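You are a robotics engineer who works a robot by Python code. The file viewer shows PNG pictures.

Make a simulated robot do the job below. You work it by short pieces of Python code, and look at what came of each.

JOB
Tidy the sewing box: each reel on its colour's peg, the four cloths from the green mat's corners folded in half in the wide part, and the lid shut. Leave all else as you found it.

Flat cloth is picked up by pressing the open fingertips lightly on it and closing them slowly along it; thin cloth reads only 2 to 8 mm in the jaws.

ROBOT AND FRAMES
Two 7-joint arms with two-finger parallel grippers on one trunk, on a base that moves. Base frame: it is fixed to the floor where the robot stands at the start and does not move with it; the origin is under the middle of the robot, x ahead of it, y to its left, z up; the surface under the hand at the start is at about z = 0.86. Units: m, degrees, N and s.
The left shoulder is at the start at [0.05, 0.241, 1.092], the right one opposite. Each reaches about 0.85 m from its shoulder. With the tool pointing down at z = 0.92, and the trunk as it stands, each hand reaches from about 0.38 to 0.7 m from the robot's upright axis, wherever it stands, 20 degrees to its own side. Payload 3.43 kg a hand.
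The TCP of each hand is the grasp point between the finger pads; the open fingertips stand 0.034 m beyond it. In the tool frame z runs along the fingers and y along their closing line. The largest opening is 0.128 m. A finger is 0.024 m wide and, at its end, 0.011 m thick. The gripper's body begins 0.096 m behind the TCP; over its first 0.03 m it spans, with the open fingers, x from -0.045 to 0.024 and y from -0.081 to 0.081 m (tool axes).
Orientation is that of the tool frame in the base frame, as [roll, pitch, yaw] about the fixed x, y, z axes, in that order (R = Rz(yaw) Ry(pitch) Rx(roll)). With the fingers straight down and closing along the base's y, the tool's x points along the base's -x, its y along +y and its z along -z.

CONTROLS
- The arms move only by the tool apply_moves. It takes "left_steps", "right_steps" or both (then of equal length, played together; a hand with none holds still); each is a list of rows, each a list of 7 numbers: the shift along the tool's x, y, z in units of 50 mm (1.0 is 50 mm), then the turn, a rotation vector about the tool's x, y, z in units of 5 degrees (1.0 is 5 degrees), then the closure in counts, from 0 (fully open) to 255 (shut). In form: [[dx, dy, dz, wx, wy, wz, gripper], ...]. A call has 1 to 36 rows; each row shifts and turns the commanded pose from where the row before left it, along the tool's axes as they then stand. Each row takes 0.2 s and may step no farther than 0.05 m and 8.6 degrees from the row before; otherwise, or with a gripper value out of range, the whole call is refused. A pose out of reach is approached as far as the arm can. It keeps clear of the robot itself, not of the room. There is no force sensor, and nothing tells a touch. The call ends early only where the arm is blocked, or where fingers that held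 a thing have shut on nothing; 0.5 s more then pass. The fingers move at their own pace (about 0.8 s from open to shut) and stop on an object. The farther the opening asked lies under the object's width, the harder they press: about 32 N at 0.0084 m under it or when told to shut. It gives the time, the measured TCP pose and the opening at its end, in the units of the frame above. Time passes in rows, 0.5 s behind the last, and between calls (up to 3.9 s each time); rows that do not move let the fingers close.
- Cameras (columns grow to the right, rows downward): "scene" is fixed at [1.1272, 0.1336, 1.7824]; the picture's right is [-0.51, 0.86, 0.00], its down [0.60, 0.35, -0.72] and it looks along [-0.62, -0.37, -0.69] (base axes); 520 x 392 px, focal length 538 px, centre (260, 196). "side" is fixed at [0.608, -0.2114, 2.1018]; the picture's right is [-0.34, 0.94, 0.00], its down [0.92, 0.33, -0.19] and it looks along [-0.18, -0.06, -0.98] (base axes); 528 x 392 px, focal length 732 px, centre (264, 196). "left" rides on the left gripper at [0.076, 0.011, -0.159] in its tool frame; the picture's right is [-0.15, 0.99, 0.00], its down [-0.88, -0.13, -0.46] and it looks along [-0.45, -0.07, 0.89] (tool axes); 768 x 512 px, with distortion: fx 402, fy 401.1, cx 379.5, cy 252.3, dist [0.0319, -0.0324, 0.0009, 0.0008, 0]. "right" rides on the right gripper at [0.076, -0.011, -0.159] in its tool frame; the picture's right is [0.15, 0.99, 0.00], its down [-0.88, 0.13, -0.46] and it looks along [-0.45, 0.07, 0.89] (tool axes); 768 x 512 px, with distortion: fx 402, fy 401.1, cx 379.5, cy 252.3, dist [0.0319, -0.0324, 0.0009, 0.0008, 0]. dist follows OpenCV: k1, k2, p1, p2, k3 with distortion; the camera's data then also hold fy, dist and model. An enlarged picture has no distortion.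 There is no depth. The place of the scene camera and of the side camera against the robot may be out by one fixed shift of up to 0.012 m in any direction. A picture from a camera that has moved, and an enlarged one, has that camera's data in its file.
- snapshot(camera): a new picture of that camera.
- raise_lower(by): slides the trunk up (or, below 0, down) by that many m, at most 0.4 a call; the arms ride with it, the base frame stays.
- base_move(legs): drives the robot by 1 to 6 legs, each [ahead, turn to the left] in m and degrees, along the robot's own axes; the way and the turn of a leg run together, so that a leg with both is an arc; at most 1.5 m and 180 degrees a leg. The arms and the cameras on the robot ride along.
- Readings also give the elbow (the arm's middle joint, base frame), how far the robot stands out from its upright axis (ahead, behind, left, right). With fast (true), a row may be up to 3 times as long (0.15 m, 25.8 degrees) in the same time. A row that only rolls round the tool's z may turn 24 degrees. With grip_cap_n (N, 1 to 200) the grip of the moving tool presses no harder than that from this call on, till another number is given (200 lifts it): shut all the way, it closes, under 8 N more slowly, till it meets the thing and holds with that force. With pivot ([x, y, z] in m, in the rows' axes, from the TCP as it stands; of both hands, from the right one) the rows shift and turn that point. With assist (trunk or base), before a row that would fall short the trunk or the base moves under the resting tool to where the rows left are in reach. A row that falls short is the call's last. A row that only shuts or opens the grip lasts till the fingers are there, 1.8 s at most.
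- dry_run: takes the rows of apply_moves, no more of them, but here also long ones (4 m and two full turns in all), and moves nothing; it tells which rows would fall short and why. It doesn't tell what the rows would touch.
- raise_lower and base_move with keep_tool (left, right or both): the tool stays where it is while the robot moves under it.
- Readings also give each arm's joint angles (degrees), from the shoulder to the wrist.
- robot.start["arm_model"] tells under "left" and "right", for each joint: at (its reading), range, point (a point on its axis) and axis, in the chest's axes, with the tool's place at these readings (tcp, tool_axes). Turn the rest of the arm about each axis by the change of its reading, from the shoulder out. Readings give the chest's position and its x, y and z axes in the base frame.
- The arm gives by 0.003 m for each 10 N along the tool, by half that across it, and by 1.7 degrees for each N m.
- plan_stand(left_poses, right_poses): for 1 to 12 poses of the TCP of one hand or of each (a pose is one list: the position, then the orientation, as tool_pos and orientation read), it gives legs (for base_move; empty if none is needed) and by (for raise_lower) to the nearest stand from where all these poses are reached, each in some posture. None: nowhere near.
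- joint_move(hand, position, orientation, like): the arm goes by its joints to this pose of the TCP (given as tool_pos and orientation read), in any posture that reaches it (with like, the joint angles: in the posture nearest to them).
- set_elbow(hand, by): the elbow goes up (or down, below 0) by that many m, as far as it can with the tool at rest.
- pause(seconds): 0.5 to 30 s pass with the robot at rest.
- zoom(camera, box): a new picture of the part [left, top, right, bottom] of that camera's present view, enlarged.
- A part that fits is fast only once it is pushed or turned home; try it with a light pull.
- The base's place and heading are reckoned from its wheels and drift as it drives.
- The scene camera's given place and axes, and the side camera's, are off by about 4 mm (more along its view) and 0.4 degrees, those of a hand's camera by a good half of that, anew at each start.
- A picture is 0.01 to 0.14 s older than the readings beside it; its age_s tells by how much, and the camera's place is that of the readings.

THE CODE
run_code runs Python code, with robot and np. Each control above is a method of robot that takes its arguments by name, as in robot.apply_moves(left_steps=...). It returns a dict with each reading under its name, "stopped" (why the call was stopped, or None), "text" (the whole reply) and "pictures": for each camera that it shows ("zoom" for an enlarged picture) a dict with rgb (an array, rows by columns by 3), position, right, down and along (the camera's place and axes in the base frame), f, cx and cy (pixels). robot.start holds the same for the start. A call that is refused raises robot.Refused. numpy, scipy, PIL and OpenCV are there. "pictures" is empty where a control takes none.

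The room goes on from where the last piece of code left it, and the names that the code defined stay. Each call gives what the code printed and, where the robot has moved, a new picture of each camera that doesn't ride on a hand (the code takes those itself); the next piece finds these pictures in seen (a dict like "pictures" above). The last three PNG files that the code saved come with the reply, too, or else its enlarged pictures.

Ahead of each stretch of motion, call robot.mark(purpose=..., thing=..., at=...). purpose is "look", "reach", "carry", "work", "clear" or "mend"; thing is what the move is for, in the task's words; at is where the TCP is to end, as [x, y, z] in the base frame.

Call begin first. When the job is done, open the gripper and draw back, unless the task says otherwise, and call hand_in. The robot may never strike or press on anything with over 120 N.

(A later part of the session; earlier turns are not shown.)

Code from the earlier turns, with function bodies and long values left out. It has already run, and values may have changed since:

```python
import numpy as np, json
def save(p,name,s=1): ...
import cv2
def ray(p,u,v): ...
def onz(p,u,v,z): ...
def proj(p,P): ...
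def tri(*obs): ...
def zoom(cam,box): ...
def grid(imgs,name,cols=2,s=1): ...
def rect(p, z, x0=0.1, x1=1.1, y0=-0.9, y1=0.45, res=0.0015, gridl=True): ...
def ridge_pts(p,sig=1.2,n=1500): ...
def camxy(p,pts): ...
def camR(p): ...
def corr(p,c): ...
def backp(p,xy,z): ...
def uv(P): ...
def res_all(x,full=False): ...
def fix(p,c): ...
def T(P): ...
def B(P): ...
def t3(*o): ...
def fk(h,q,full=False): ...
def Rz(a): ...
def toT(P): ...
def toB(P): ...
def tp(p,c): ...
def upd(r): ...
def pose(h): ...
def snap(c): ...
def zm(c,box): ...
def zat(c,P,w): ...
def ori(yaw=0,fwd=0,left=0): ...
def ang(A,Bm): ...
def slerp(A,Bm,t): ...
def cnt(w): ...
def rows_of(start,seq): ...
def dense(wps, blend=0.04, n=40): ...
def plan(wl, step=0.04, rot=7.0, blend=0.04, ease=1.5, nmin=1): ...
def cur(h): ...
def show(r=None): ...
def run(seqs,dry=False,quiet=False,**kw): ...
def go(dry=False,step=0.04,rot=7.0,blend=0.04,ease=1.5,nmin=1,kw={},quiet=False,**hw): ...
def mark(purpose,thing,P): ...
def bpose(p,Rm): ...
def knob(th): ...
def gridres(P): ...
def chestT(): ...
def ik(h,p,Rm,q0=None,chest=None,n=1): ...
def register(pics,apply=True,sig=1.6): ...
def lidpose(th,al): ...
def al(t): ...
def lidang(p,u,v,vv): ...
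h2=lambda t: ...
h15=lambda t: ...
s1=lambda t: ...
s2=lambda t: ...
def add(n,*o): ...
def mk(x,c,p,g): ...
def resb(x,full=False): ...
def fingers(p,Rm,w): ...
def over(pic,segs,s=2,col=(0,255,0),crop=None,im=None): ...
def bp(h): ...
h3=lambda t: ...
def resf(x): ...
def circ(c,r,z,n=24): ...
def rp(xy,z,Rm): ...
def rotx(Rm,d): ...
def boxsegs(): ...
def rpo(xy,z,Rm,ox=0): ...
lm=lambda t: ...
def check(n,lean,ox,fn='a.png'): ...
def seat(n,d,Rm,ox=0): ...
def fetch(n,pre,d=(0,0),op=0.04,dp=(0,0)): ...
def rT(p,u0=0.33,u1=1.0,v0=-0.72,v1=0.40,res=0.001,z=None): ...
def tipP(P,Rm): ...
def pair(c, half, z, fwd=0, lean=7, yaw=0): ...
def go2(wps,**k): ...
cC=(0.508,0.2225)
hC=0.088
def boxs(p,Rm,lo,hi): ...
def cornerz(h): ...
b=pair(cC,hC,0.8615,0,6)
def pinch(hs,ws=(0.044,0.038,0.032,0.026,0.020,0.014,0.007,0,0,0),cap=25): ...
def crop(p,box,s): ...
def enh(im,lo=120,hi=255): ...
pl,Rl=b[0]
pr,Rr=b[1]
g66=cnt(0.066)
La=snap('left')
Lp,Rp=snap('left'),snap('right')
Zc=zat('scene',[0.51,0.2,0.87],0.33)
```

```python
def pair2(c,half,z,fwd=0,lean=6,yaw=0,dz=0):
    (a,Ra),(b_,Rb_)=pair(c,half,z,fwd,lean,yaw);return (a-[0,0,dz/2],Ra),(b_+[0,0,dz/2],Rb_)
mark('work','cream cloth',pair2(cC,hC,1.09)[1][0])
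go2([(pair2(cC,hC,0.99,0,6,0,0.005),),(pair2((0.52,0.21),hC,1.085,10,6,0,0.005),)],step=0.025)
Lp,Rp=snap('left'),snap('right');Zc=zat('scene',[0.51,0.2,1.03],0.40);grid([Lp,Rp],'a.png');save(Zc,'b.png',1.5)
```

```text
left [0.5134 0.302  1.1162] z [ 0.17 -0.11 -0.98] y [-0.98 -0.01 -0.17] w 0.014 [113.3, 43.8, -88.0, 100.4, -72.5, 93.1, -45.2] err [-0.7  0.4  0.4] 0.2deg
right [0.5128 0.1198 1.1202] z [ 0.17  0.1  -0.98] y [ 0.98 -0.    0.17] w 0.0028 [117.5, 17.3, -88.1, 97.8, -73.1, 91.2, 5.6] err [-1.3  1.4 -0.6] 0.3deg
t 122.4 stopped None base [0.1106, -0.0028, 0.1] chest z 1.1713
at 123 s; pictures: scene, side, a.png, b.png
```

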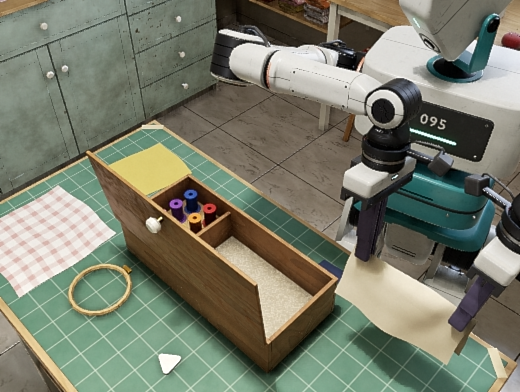

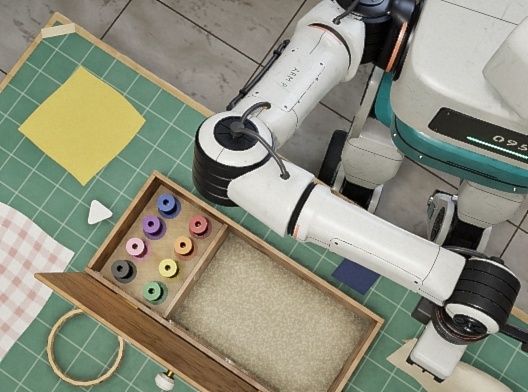

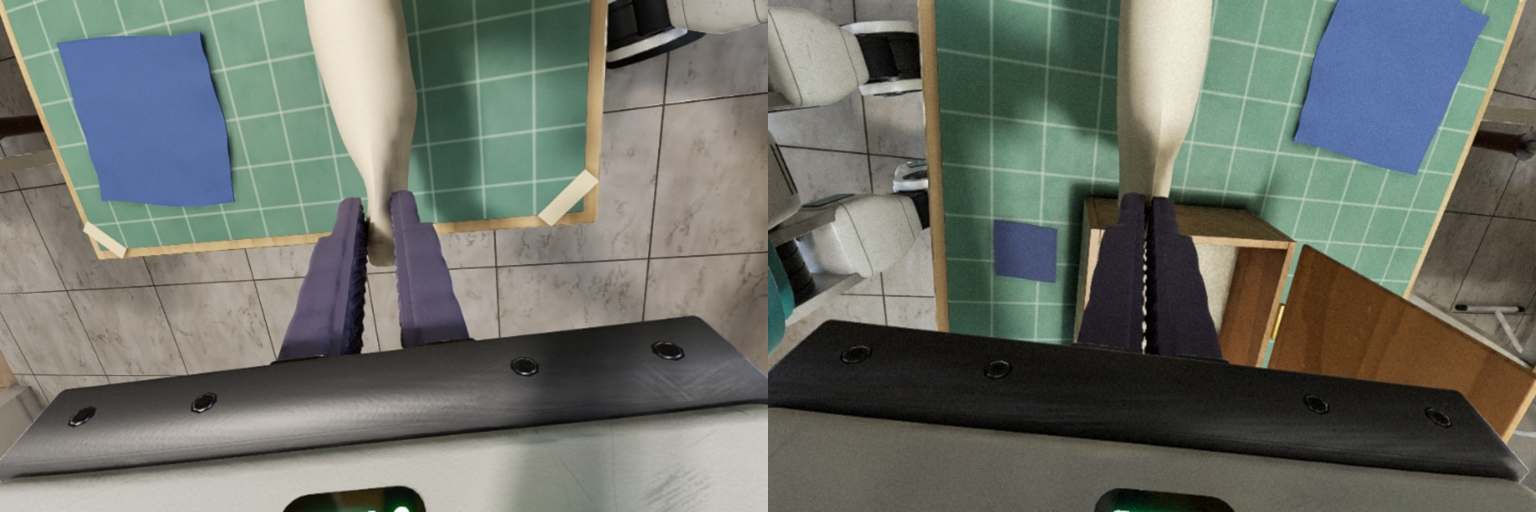

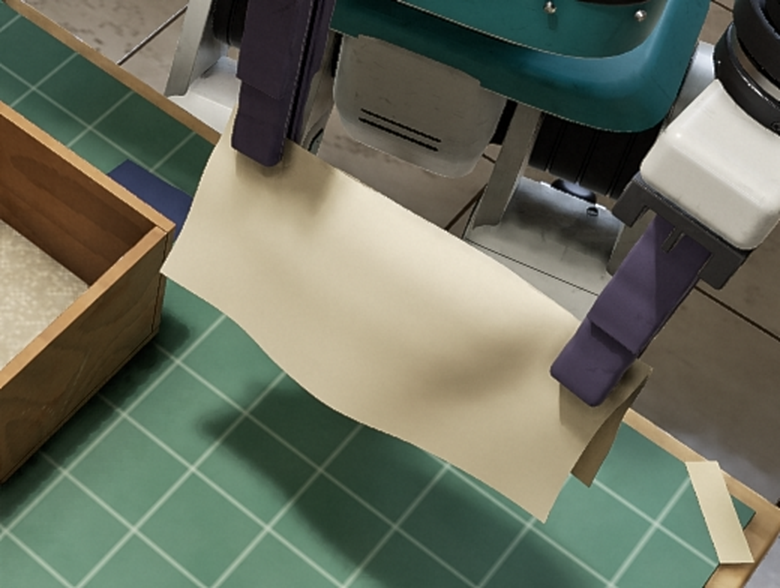

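```python
LpB,RpB=Lp,Rp;sd=tp(seen['side'],'side')
print('hem far right',tri((Zc,*h15((161,272))),(sd,387,357)))
VC=-0.073
mark('carry','cream cloth',pair2((0.562,VC),hC,0.882,15)[1][0])
w=[(pair2((0.60,VC+0.01),hC,1.085,18,6,0,0.005),),(pair2((0.635,VC),hC,1.03,20,6,0,0.005),),(pair2((0.645,VC),hC,0.972,20,6,0,0.005),)]
r=go2(w,dry=True,blend=0.02)
if 'short' not in r['text']:
    go2(w,blend=0.02,step=0.03,ease=2.5)
    Lp,Rp=snap('left'),snap('right');Zc=zat('side',[0.6,-0.07,0.92],0.40);grid([Lp,Rp],'a.png');save(Zc,'b.png',1.5)
```

```text
hem far right (array([0.55233359, 0.09868141, 0.99367001]), [0.0017, 0.0017])
12 rows; every row is in reach
left [0.6328 0.0191 1.0006] z [ 0.34 -0.1  -0.93] y [-0.94 -0.02 -0.34] w 0.014 [103.1, -4.9, -97.6, 72.9, -90.5, 71.3, -24.6] err [-0.6  0.6 -0.7] 0.2deg
right [ 0.6325 -0.1636  1.0062] z [ 0.34  0.1  -0.93] y [ 0.94 -0.02  0.34] w 0.0028 [104.4, 70.1, -95.7, 118.7, -97.2, 80.4, -26.6] err [-0.9  0.8 -0.1] 0.4deg
t 127.0 stopped None base [0.1106, -0.0029, 0.1] chest z 1.1712
at 127 s; pictures: scene, side, a.png, b.png
```

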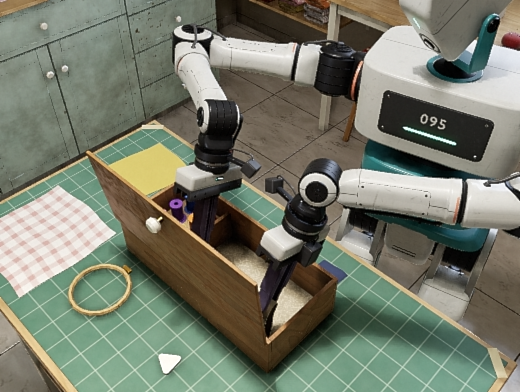

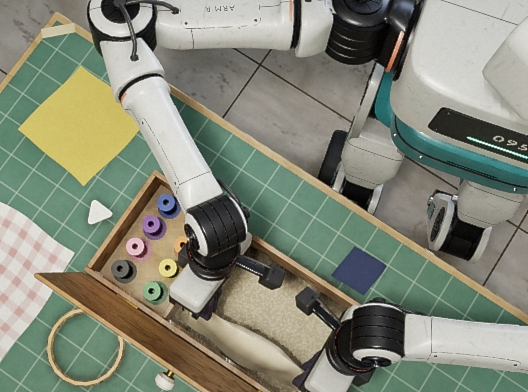

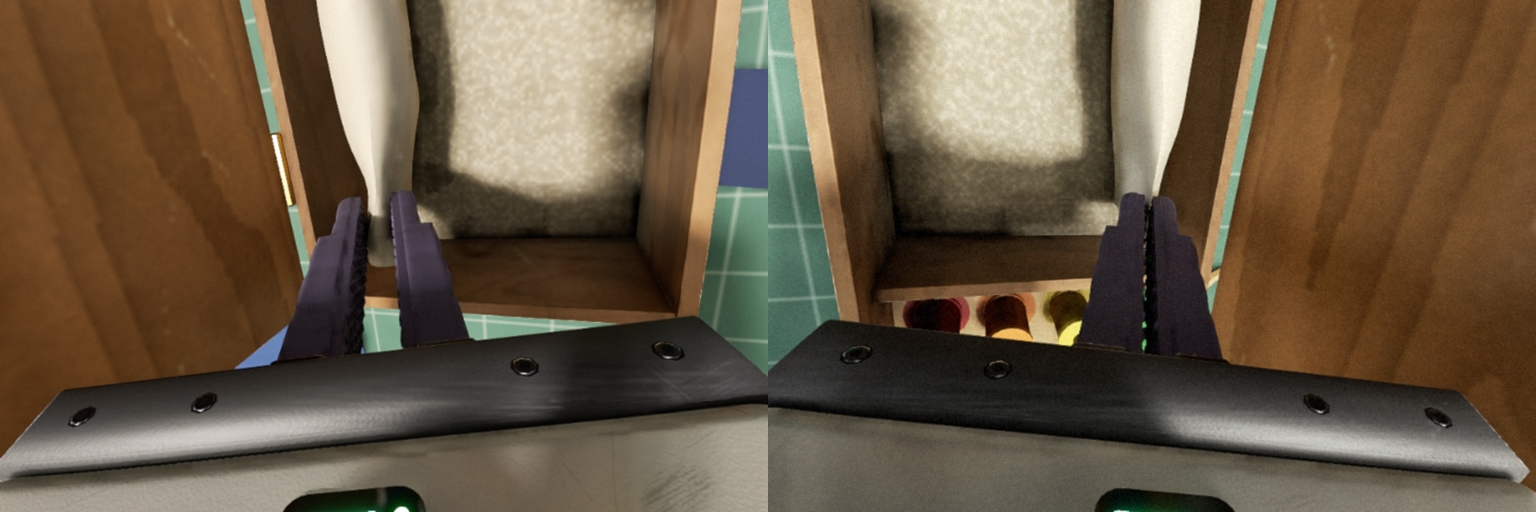

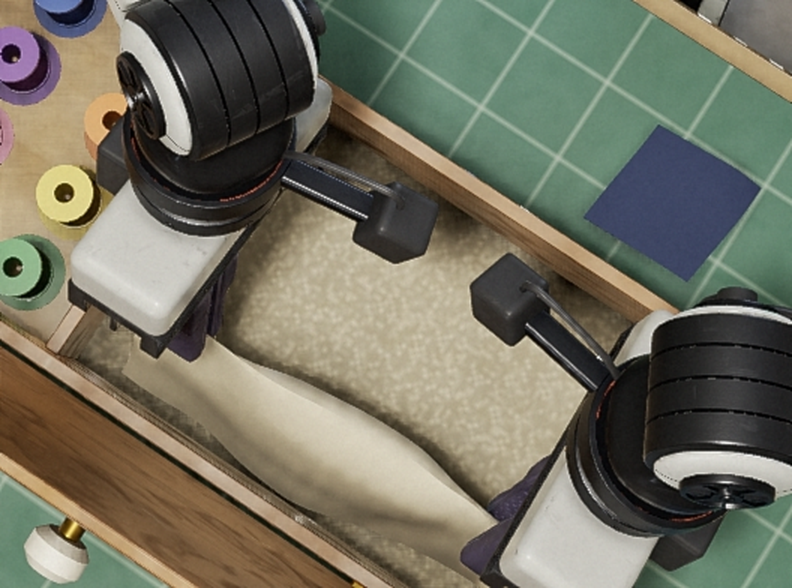

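```python
w=[(pair2((0.632,VC),hC,0.950,20,6,0,0.005),),(pair2((0.598,VC),hC,0.915,17,6,0,0.004),),(pair2((0.568,VC),hC,0.884,12,6,0,0.002),)]
go2(w,blend=0.015,step=0.014,ease=1.5)
Lp,Rp=snap('left'),snap('right');Zc=zat('side',[0.6,-0.07,0.92],0.40);grid([Lp,Rp],'a.png');save(Zc,'b.png',1.5)
```

```text
left [0.5607 0.019  0.9156] z [ 0.21 -0.1  -0.97] y [-0.98 -0.01 -0.21] w 0.014 [96.5, -2.3, -102.4, 84.7, -92.2, 69.0, -15.7] err [-0.3  0.5 -0.5] 0.2deg
right [ 0.5603 -0.1641  0.918 ] z [ 0.21  0.1  -0.97] y [ 0.98 -0.01  0.21] w 0.0028 [95.4, 74.7, -101.5, 128.6, -102.3, 74.3, -20.5] err [-0.7  0.4 -0.1] 0.3deg
t 129.9 stopped None base [0.1107, -0.0029, 0.1] chest z 1.1737
at 130 s; pictures: scene, side, a.png, b.png
```

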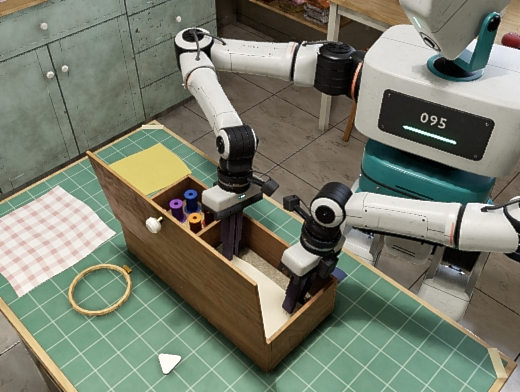

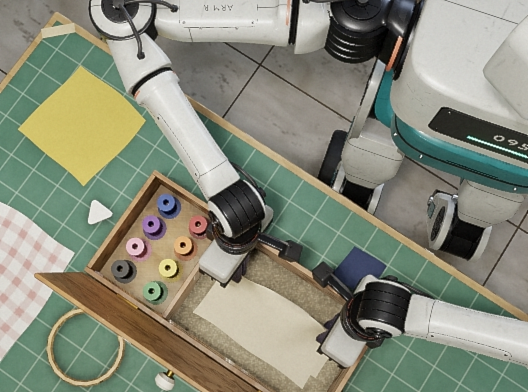

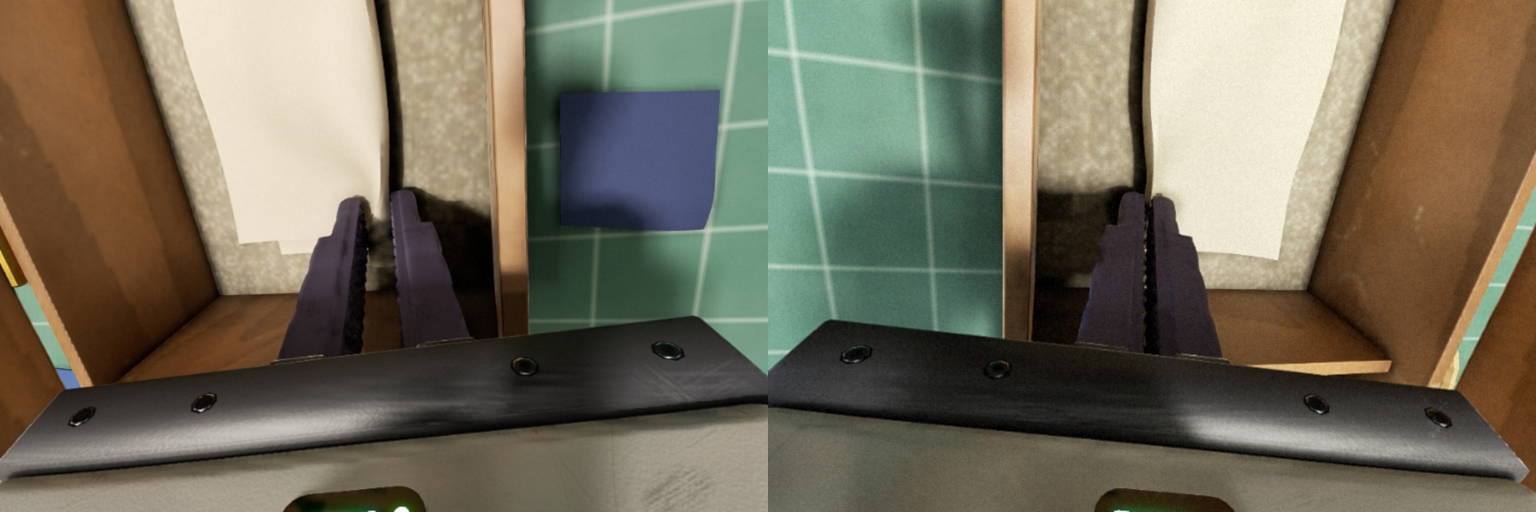

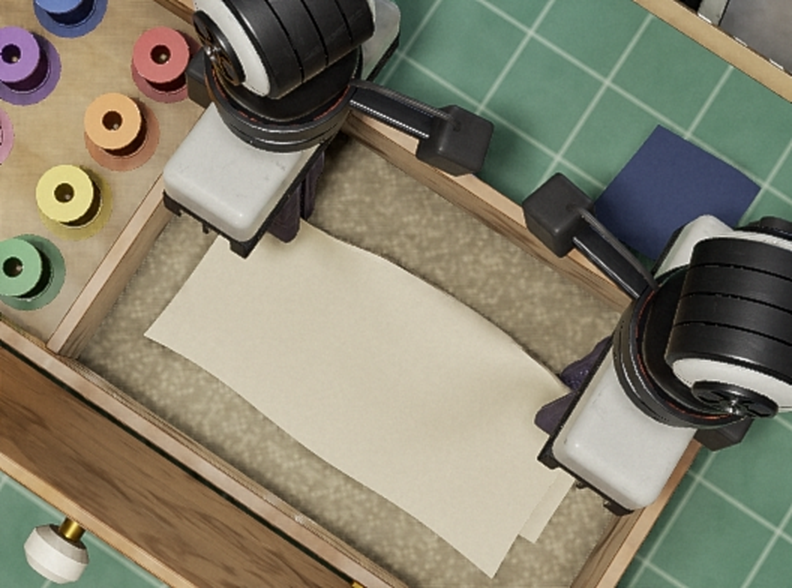

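```python
(pl,Rl),(pr,Rr)=pair2((0.5695,VC),hC,0.884,12,6,0,0.002)
mark('clear','cream cloth',pr-0.11*Rr[:,2])
g30=cnt(0.030)
run({'left':[(pl,Rl,g30)]*3,'right':[(pr,Rr,g30)]*3},quiet=True)
up=np.array([-0.010,0,0.108])
go(left=[(pl+up*0.4,Rl),(pl+up,Rl)],right=[(pr+up*0.4,Rr),(pr+up,Rr)],step=0.025)
Lp,Rp=snap('left'),snap('right');Zc=zat('side',[0.6,-0.07,0.92],0.40);grid([Lp,Rp],'a.png');save(Zc,'b.png',1.5)
```

```text
left [0.5519 0.0195 1.0237] z [ 0.21 -0.1  -0.97] y [-0.98 -0.01 -0.21] w 0.0301 [107.0, -0.7, -93.9, 85.2, -82.1, 78.1, -17.9] err [-0.6  1.  -0.4] 0.2deg
right [ 0.5515 -0.1635  1.0263] z [ 0.21  0.1  -0.97] y [ 0.98 -0.01  0.21] w 0.0297 [109.6, 74.2, -93.4, 128.1, -85.4, 88.9, -21.9] err [-1.   1.   0.2] 0.3deg
t 132.2 stopped None base [0.1106, -0.0029, 0.1] chest z 1.1716
at 132 s; pictures: scene, side, a.png, b.png
```

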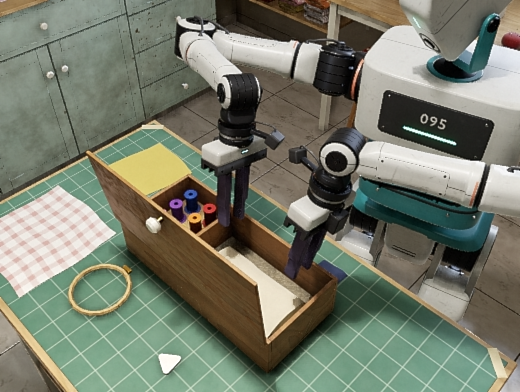

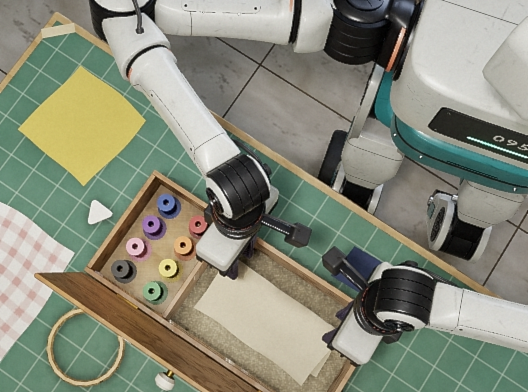

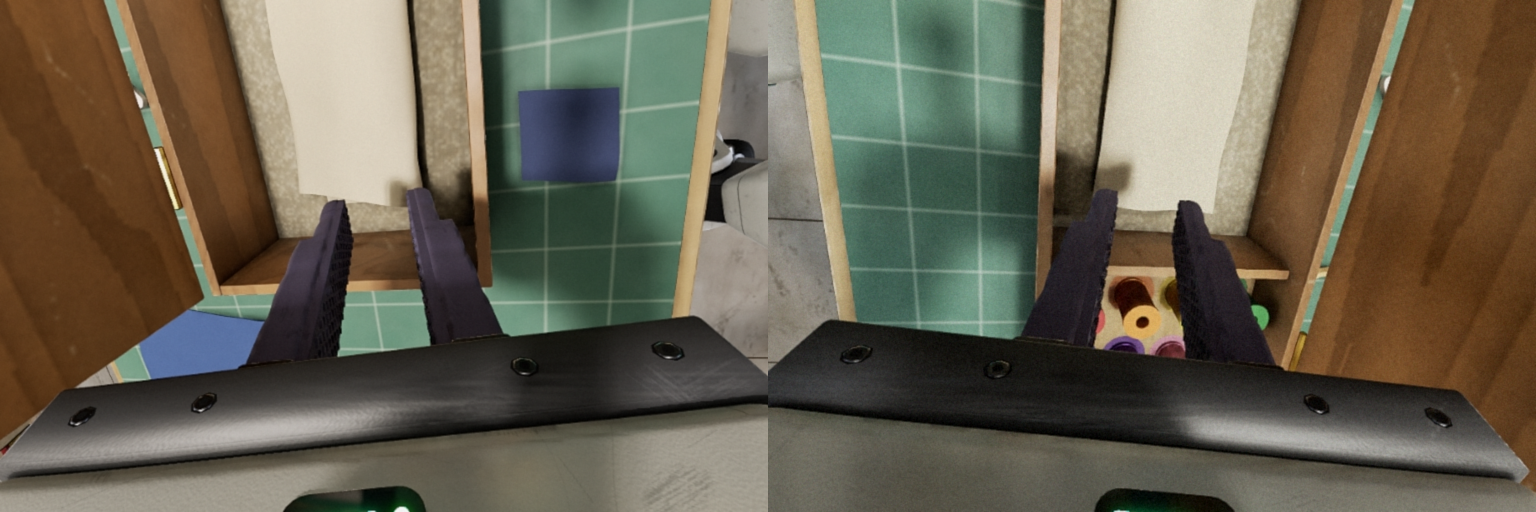

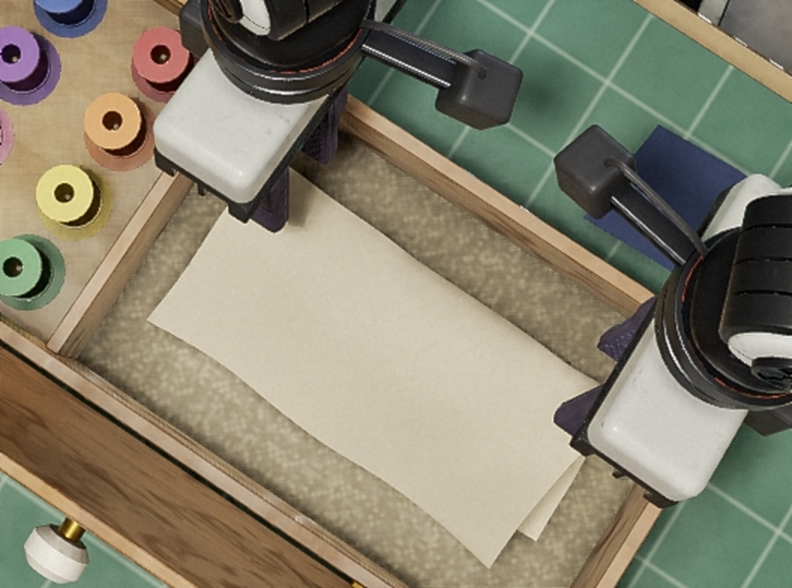

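```python
for nm,t in(('top hem R',(148,320)),('top hem L',(490,567)),('low hem L',(537,541)),('crease mid',(430,270))): print(nm,onz(Zc,*h15(t),0.873).round(3))
Zs=zat('scene',[0.58,-0.03,0.88],0.25)
grid([rT(Zc,0.49,0.71,-0.24,0.09,0.0005,0.873),rT(LpB,0.69,0.96,0.09,0.38,0.0005),cv2.resize(Zs['rgb'],None,fx=1.3,fy=1.3),rT(RpB,0.69,0.96,0.09,0.38,0.0005)],'a.png')
Rd=Rz(np.radians(-5.5))@ori(0,18)
gO=cnt(0.115)
c1=np.array([0.751,0.241,0])
def dragpose(c,z,Rm): # z: height of the low fingertip edge
    return tipP([c[0],c[1],z+0.0115*abs(Rm[2,0])],Rm),Rm
wl=[(np.array([0.56,0.10,1.04]),ori(65,12,-3),cnt(0.06)),(np.array([0.66,0.235,1.0]),ori(10,16),gO),(*dragpose(c1,0.90,Rd),gO),(*dragpose(c1,0.875,Rd),gO)]
r=go(left=wl,dry=True)
```

```text
top hem R [ 0.651 -0.19   0.873]
top hem L [0.657 0.026 0.873]
low hem L [0.633 0.039 0.873]
crease mid [ 0.548 -0.082  0.873]
17 rows; every row is in reach
at 132 s; pictures: scene, side, a.png
```

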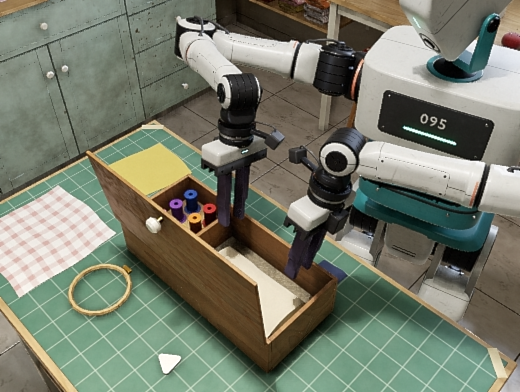

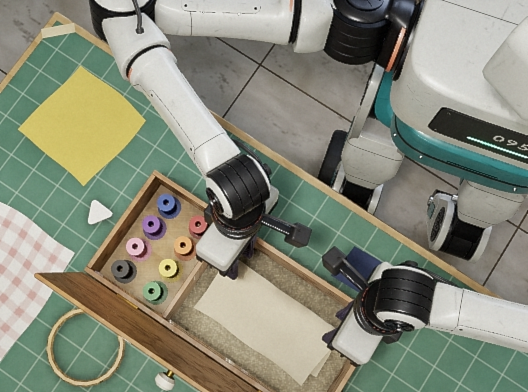

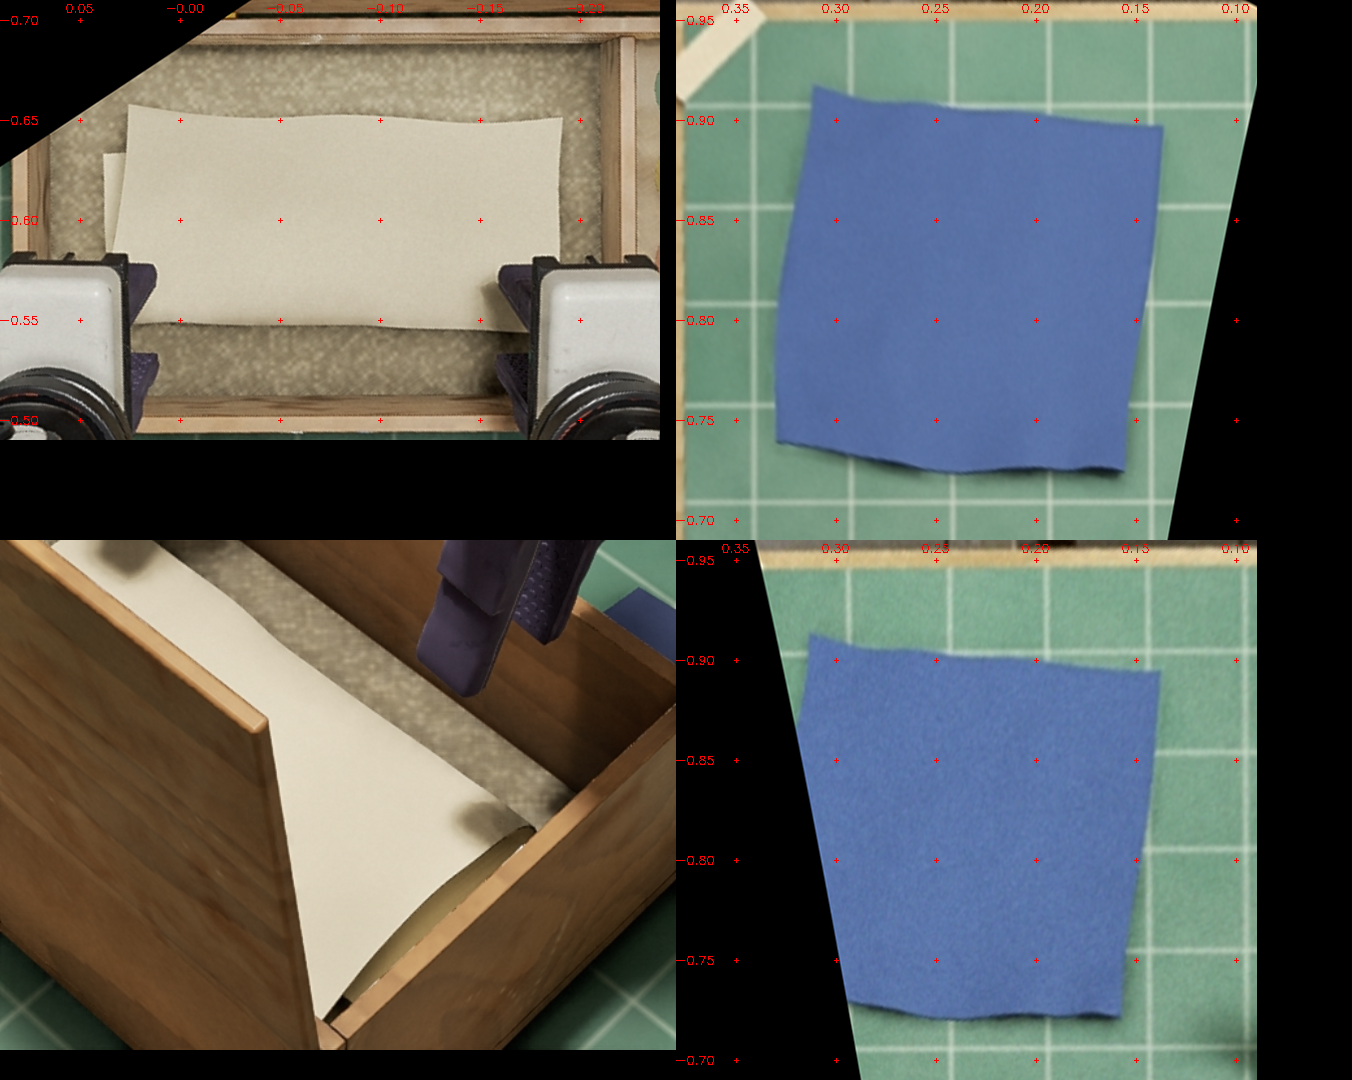

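```python
wl[-1]=(*dragpose(c1,0.868,Rd),gO)
mark('reach','blue cloth',dragpose(c1,0.861,Rd)[0])
go(left=wl,ease=2.0,quiet=True)
go(left=[dragpose(c1,0.8606,Rd)],step=0.005)
print(cornerz('left'))
La=snap('left');save(La,'a.png')
```

```text
left [0.7398 0.2427 0.898 ] z [ 0.31 -0.03 -0.95] y [0.1 1.  0. ] w 0.1141 [88.1, 6.4, -97.9, 46.4, -92.5, 66.1, -157.8] err [-0.8  0.7  1.5] 0.1deg
right [ 0.5513 -0.1635  1.0261] z [ 0.21  0.1  -0.97] y [ 0.98 -0.01  0.21] w 0.0297 [109.6, 74.1, -93.5, 128.1, -85.5, 88.9, -21.9] err [-1.1  1.1  0. ] 0.4deg
t 136.8 stopped None base [0.1106, -0.0028, 0.1] chest z 1.1717
[0.862, 0.8622]
at 137 s; pictures: scene, side, a.png
```

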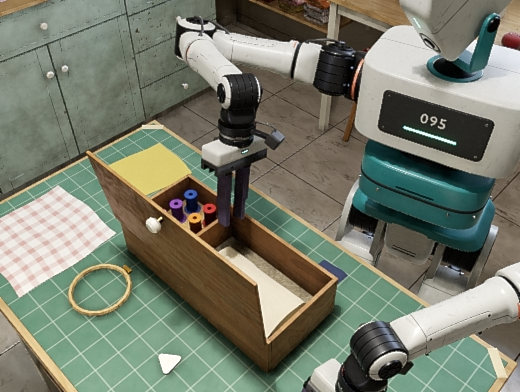

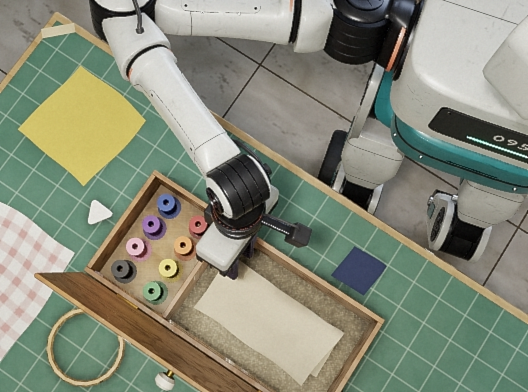

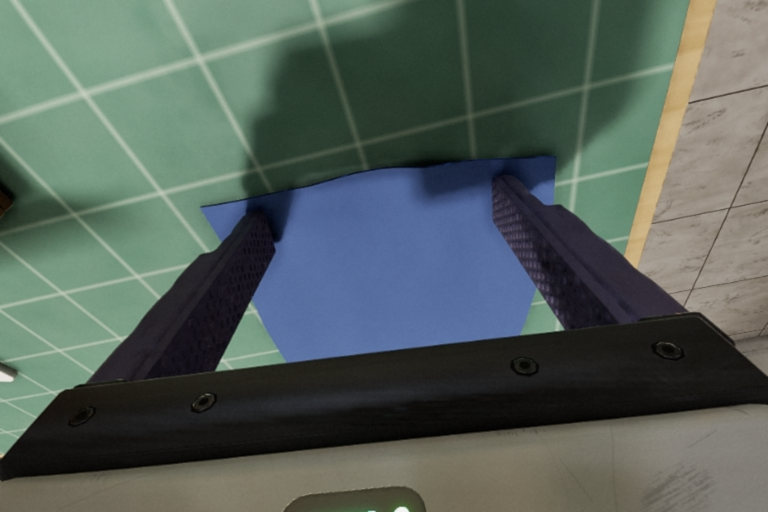

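```python
c2=np.array([0.50,0.235,0]);Rd2=ori(0,14)
mark('work','blue cloth',dragpose(c2,0.861,Rd2)[0])
def dmix(t): 
    Rm=slerp(Rd,Rd2,t);return dragpose(c1*(1-t)+c2*t,0.8606,Rm)
go(left=[dmix(0.15)],step=0.015,quiet=True);print(cornerz('left'))
Lp=snap('left');grid([La,Lp],'a.png')
```

```text
[0.8621, 0.8619]
at 138 s; pictures: scene, side, a.png
```

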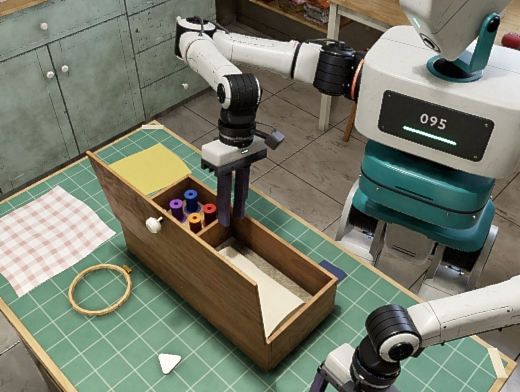

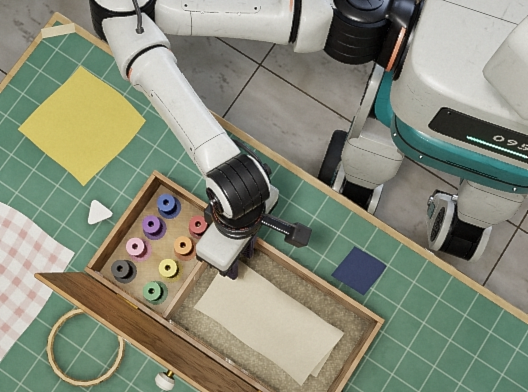

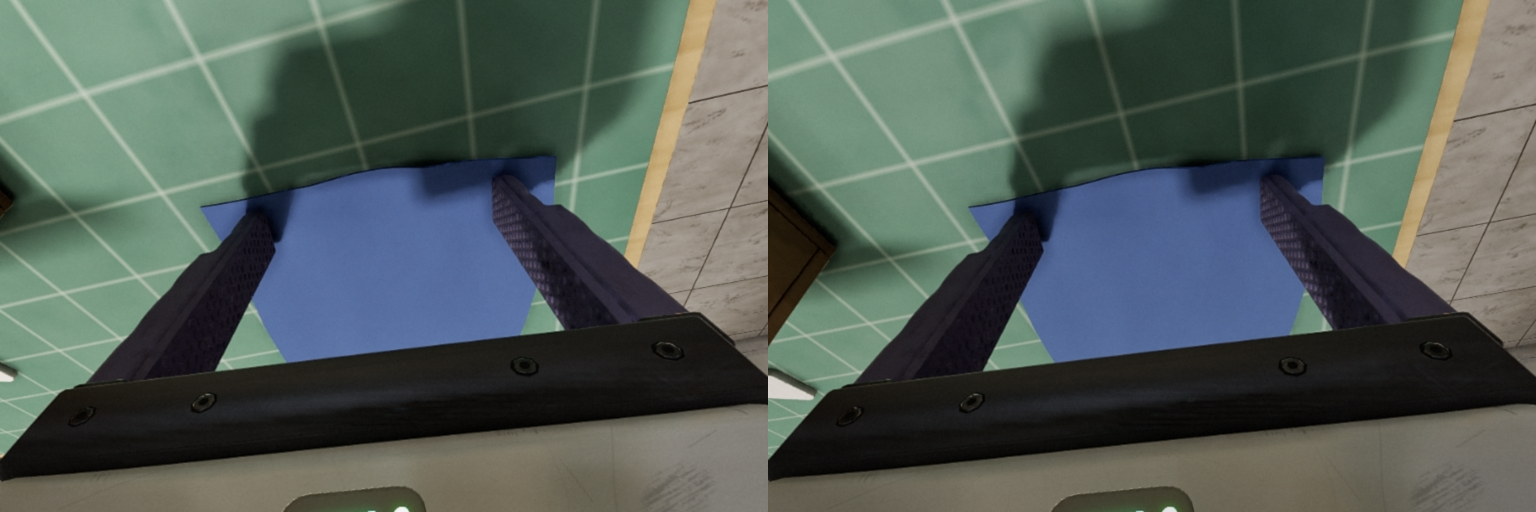

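```python
go(left=[dmix(0.55),dmix(1.0)],step=0.025,blend=0,quiet=True);print(cornerz('left'))
Lq=snap('left')
cB=(0.571,0.235);hB=0.068;g56=cnt(0.056)
a=pair2(cB,hB,0.985,0,11);b=pair2(cB,hB,0.93,0,11)
p_,R_=dmix(1.0);r0_=cur('right')
mark('reach','blue cloth',pair2(cB,hB,0.862,0,11)[1][0])
wl=[(p_+[0,0,0.03],R_,gO),(np.array([0.54,0.30,0.975]),ori(70,4,-8),g56),(*pair2(cB,hB,0.94,0,11)[0],g56),(*b[0],g56)]
wr=[(r0_[0]+[0,0.005,0.003],r0_[1],g56),(np.array([0.56,0.03,1.04]),ori(-90,5,9),g56),(*a[1],g56),(*b[1],g56)]
r=go(left=wl,right=wr,dry=True,blend=0.025)
if 'short' not in r['text']:
    go(left=wl,right=wr,blend=0.025)
    Lp,Rp=snap('left'),snap('right');grid([Lp,Rp],'a.png')
    grid([rT(p,0.44,0.70,0.10,0.37,0.0005) for p in(Lp,Rp)],'b.png')
```

```text
[0.8619, 0.8617]
17 rows; every row is in reach
left [0.5704 0.3099 0.9627] z [-0.   -0.19 -0.98] y [-1.  0. -0.] w 0.0549 [97.7, 36.1, -98.0, 82.6, -73.8, 81.7, -59.2] err [-0.6  0.4 -0.7] 0.1deg
right [0.5697 0.1612 0.9615] z [ 0.01  0.19 -0.98] y [ 1.   -0.    0.01] w 0.0556 [97.3, 14.5, -95.9, 85.3, -81.8, 75.7, -5.6] err [-1.3  0.7 -1.9] 0.4deg
t 144.2 stopped None base [0.1106, -0.0029, 0.1] chest z 1.1726
at 144 s; pictures: scene, side, a.png, b.png
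```

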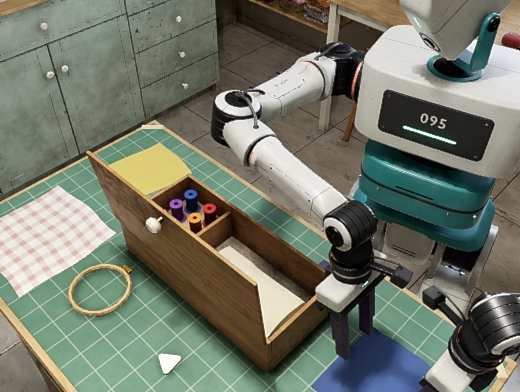

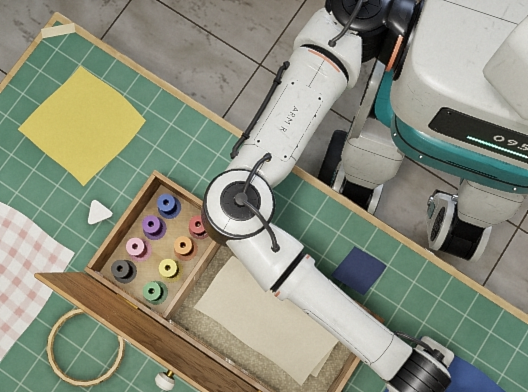

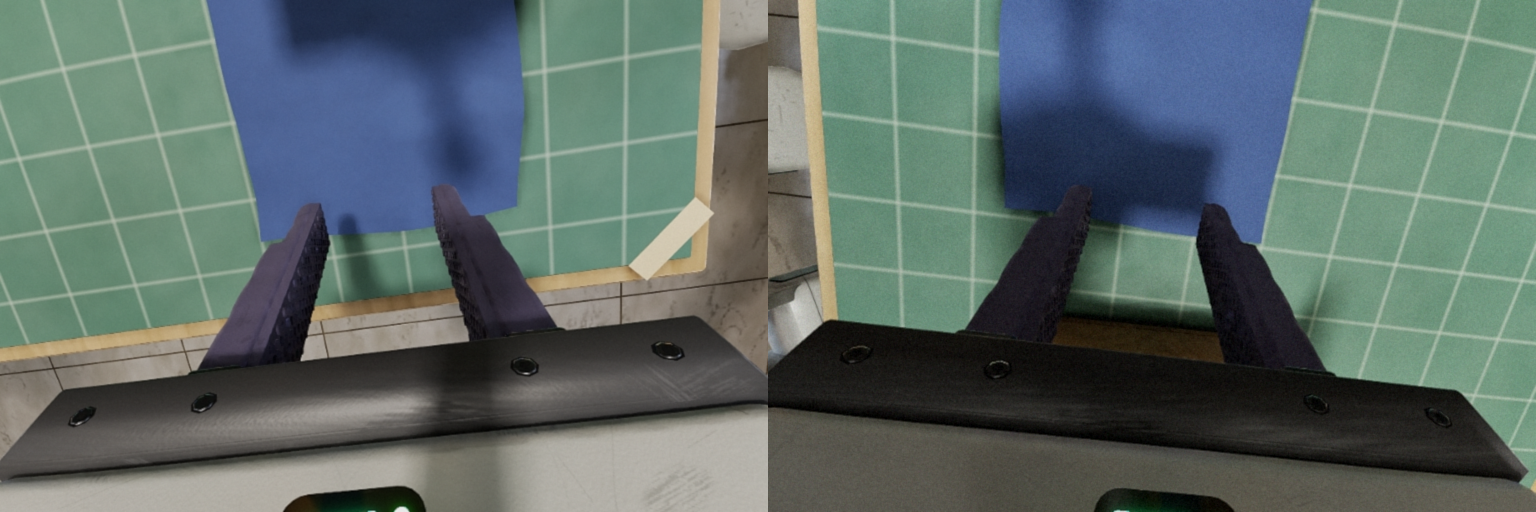

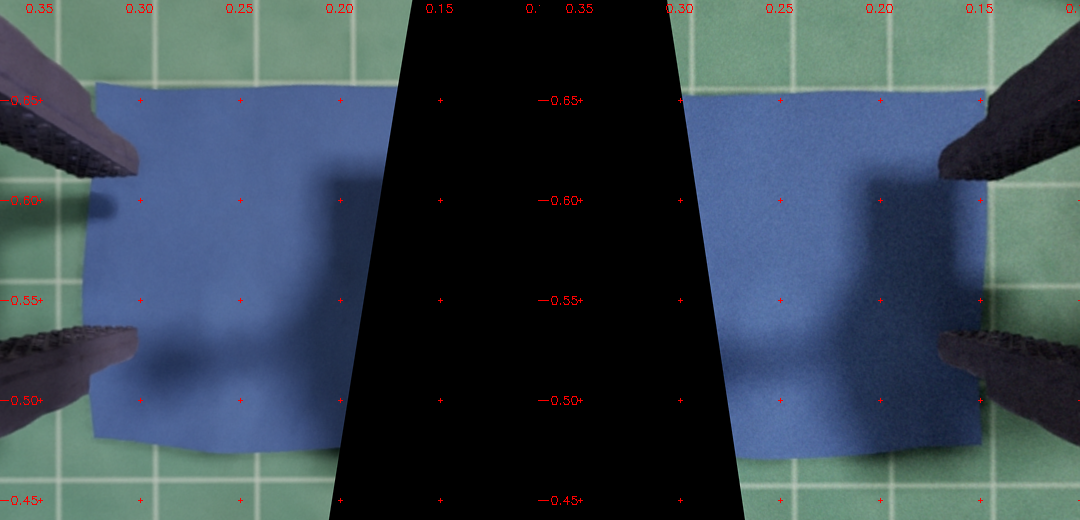

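```python
cB=(0.571,0.2372)
go2([(pair2(cB,hB,0.870,0,11),g56)],step=0.025,quiet=True)
go2([(pair2(cB,hB,0.8626,0,11),g56)],step=0.005);print(cornerz('left'),cornerz('right'))
La,Ra=snap('left'),snap('right')
mark('work','blue cloth',cur('right')[0])
pinch(['left','right'],ws=(0.051,0.046,0.040))
Lp,Rp=snap('left'),snap('right');grid([La,Ra,Lp,Rp],'a.png')
```

```text
left [0.5694 0.3121 0.8976] z [ 0.   -0.19 -0.98] y [-1.  0. -0.] w 0.0549 [91.2, 36.2, -99.9, 82.3, -78.0, 75.2, -60.2] err [-1.6  0.4  1.6] 0.2deg
right [0.57   0.1625 0.8977] z [ 0.    0.19 -0.98] y [1. 0. 0.] w 0.0556 [91.1, 13.7, -99.5, 84.2, -86.8, 70.1, -6.2] err [-1.  -0.2  1.7] 0.2deg
t 146.1 stopped None base [0.1106, -0.0029, 0.1] chest z 1.1728
[0.8621, 0.862] [0.8621, 0.8622]
left [0.5694 0.3119 0.8976] z [ 0.   -0.19 -0.98] y [-1.  0. -0.] w 0.0392 [91.3, 36.1, -100.0, 82.5, -78.2, 75.2, -60.0] err [-1.6  0.2  1.6] 0.2deg
right [0.5696 0.1628 0.8977] z [ 0.    0.19 -0.98] y [1. 0. 0.] w 0.0399 [91.2, 13.7, -99.5, 84.3, -87.0, 70.1, -6.0] err [-1.4  0.1  1.7] 0.4deg
t 148.3 stopped None base [0.1107, -0.0029, 0.1] chest z 1.1726
at 148 s; pictures: scene, side, a.png
```

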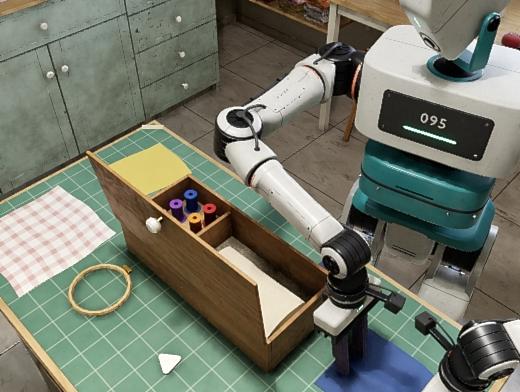

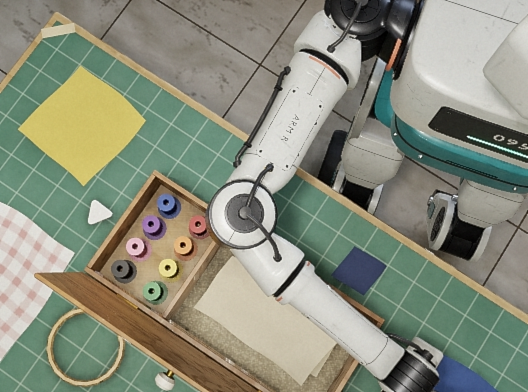

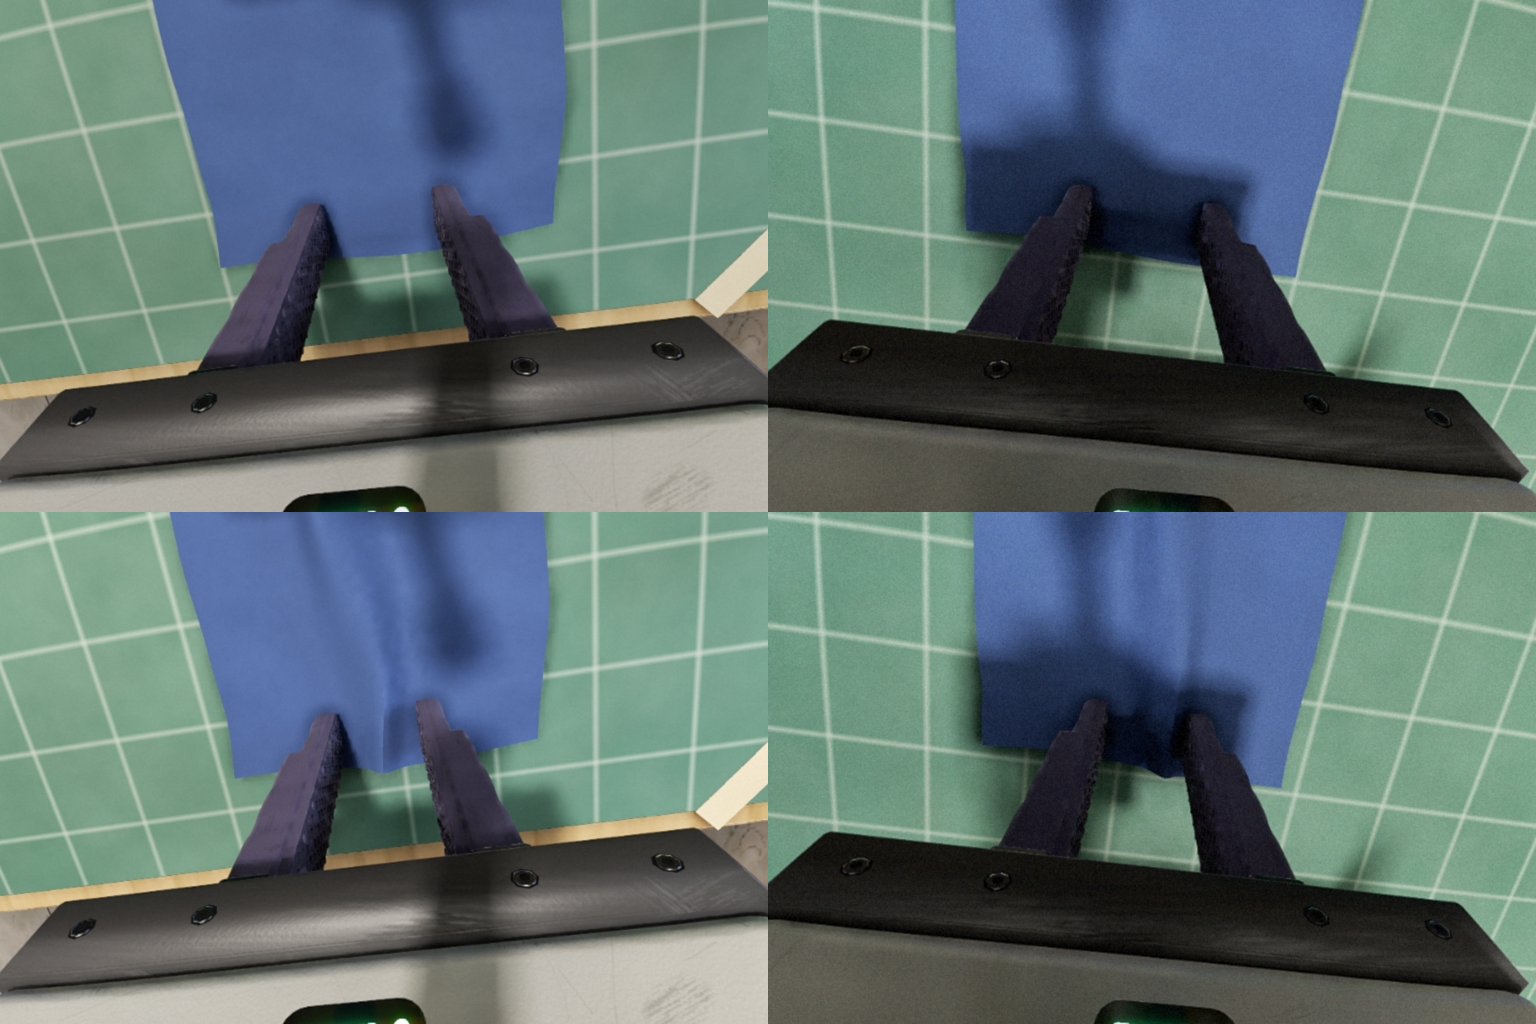

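```python
r=pinch(['left','right'],ws=(0.032,0.024,0.016,0.008,0))
La,Ra=snap('left'),snap('right')
if min(r['left_gripper_width'],r['right_gripper_width'])>0.001:
    mark('work','blue cloth',pair2((0.57,0.22),hB,1.06,10,11)[1][0])
    go2([(pair2(cB,hB,0.98,0,11),),(pair2((0.57,0.22),hB,1.06,10,11),)],step=0.025)
Lp,Rp=snap('left'),snap('right');Zc=zat('scene',[0.57,0.2,1.02],0.40);grid([La,Ra,Lp,Rp],'a.png');save(Zc,'b.png',1.5)
```

```text
left [0.5698 0.3112 0.8979] z [ 0.   -0.19 -0.98] y [-1.  0. -0.] w 0.0032 [91.3, 36.0, -99.9, 82.4, -78.1, 75.3, -60.1] err [-1.2 -0.5  1.9] 0.2deg
right [0.5705 0.1635 0.8976] z [ 0.    0.18 -0.98] y [1. 0. 0.] w 0.0028 [91.2, 13.4, -99.5, 83.8, -86.8, 70.4, -6.2] err [-0.5  0.8  1.6] 0.5deg
t 150.7 stopped None base [0.1107, -0.0029, 0.1] chest z 1.1726
left [0.5634 0.2945 1.0926] z [ 0.17 -0.19 -0.97] y [-0.98 -0.01 -0.17] w 0.0032 [111.1, 39.3, -93.0, 90.1, -71.0, 85.7, -52.1] err [-0.7 -0.  -0.3] 0.1deg
right [0.5632 0.1467 1.0916] z [ 0.17  0.18 -0.97] y [ 0.99 -0.01  0.17] w 0.0028 [111.7, 16.4, -90.1, 90.5, -78.6, 84.9, -1.1] err [-0.9  1.2 -1.3] 0.6deg
t 153.2 stopped None base [0.1107, -0.0029, 0.1] chest z 1.1714
at 154 s; pictures: scene, side, a.png, b.png
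```

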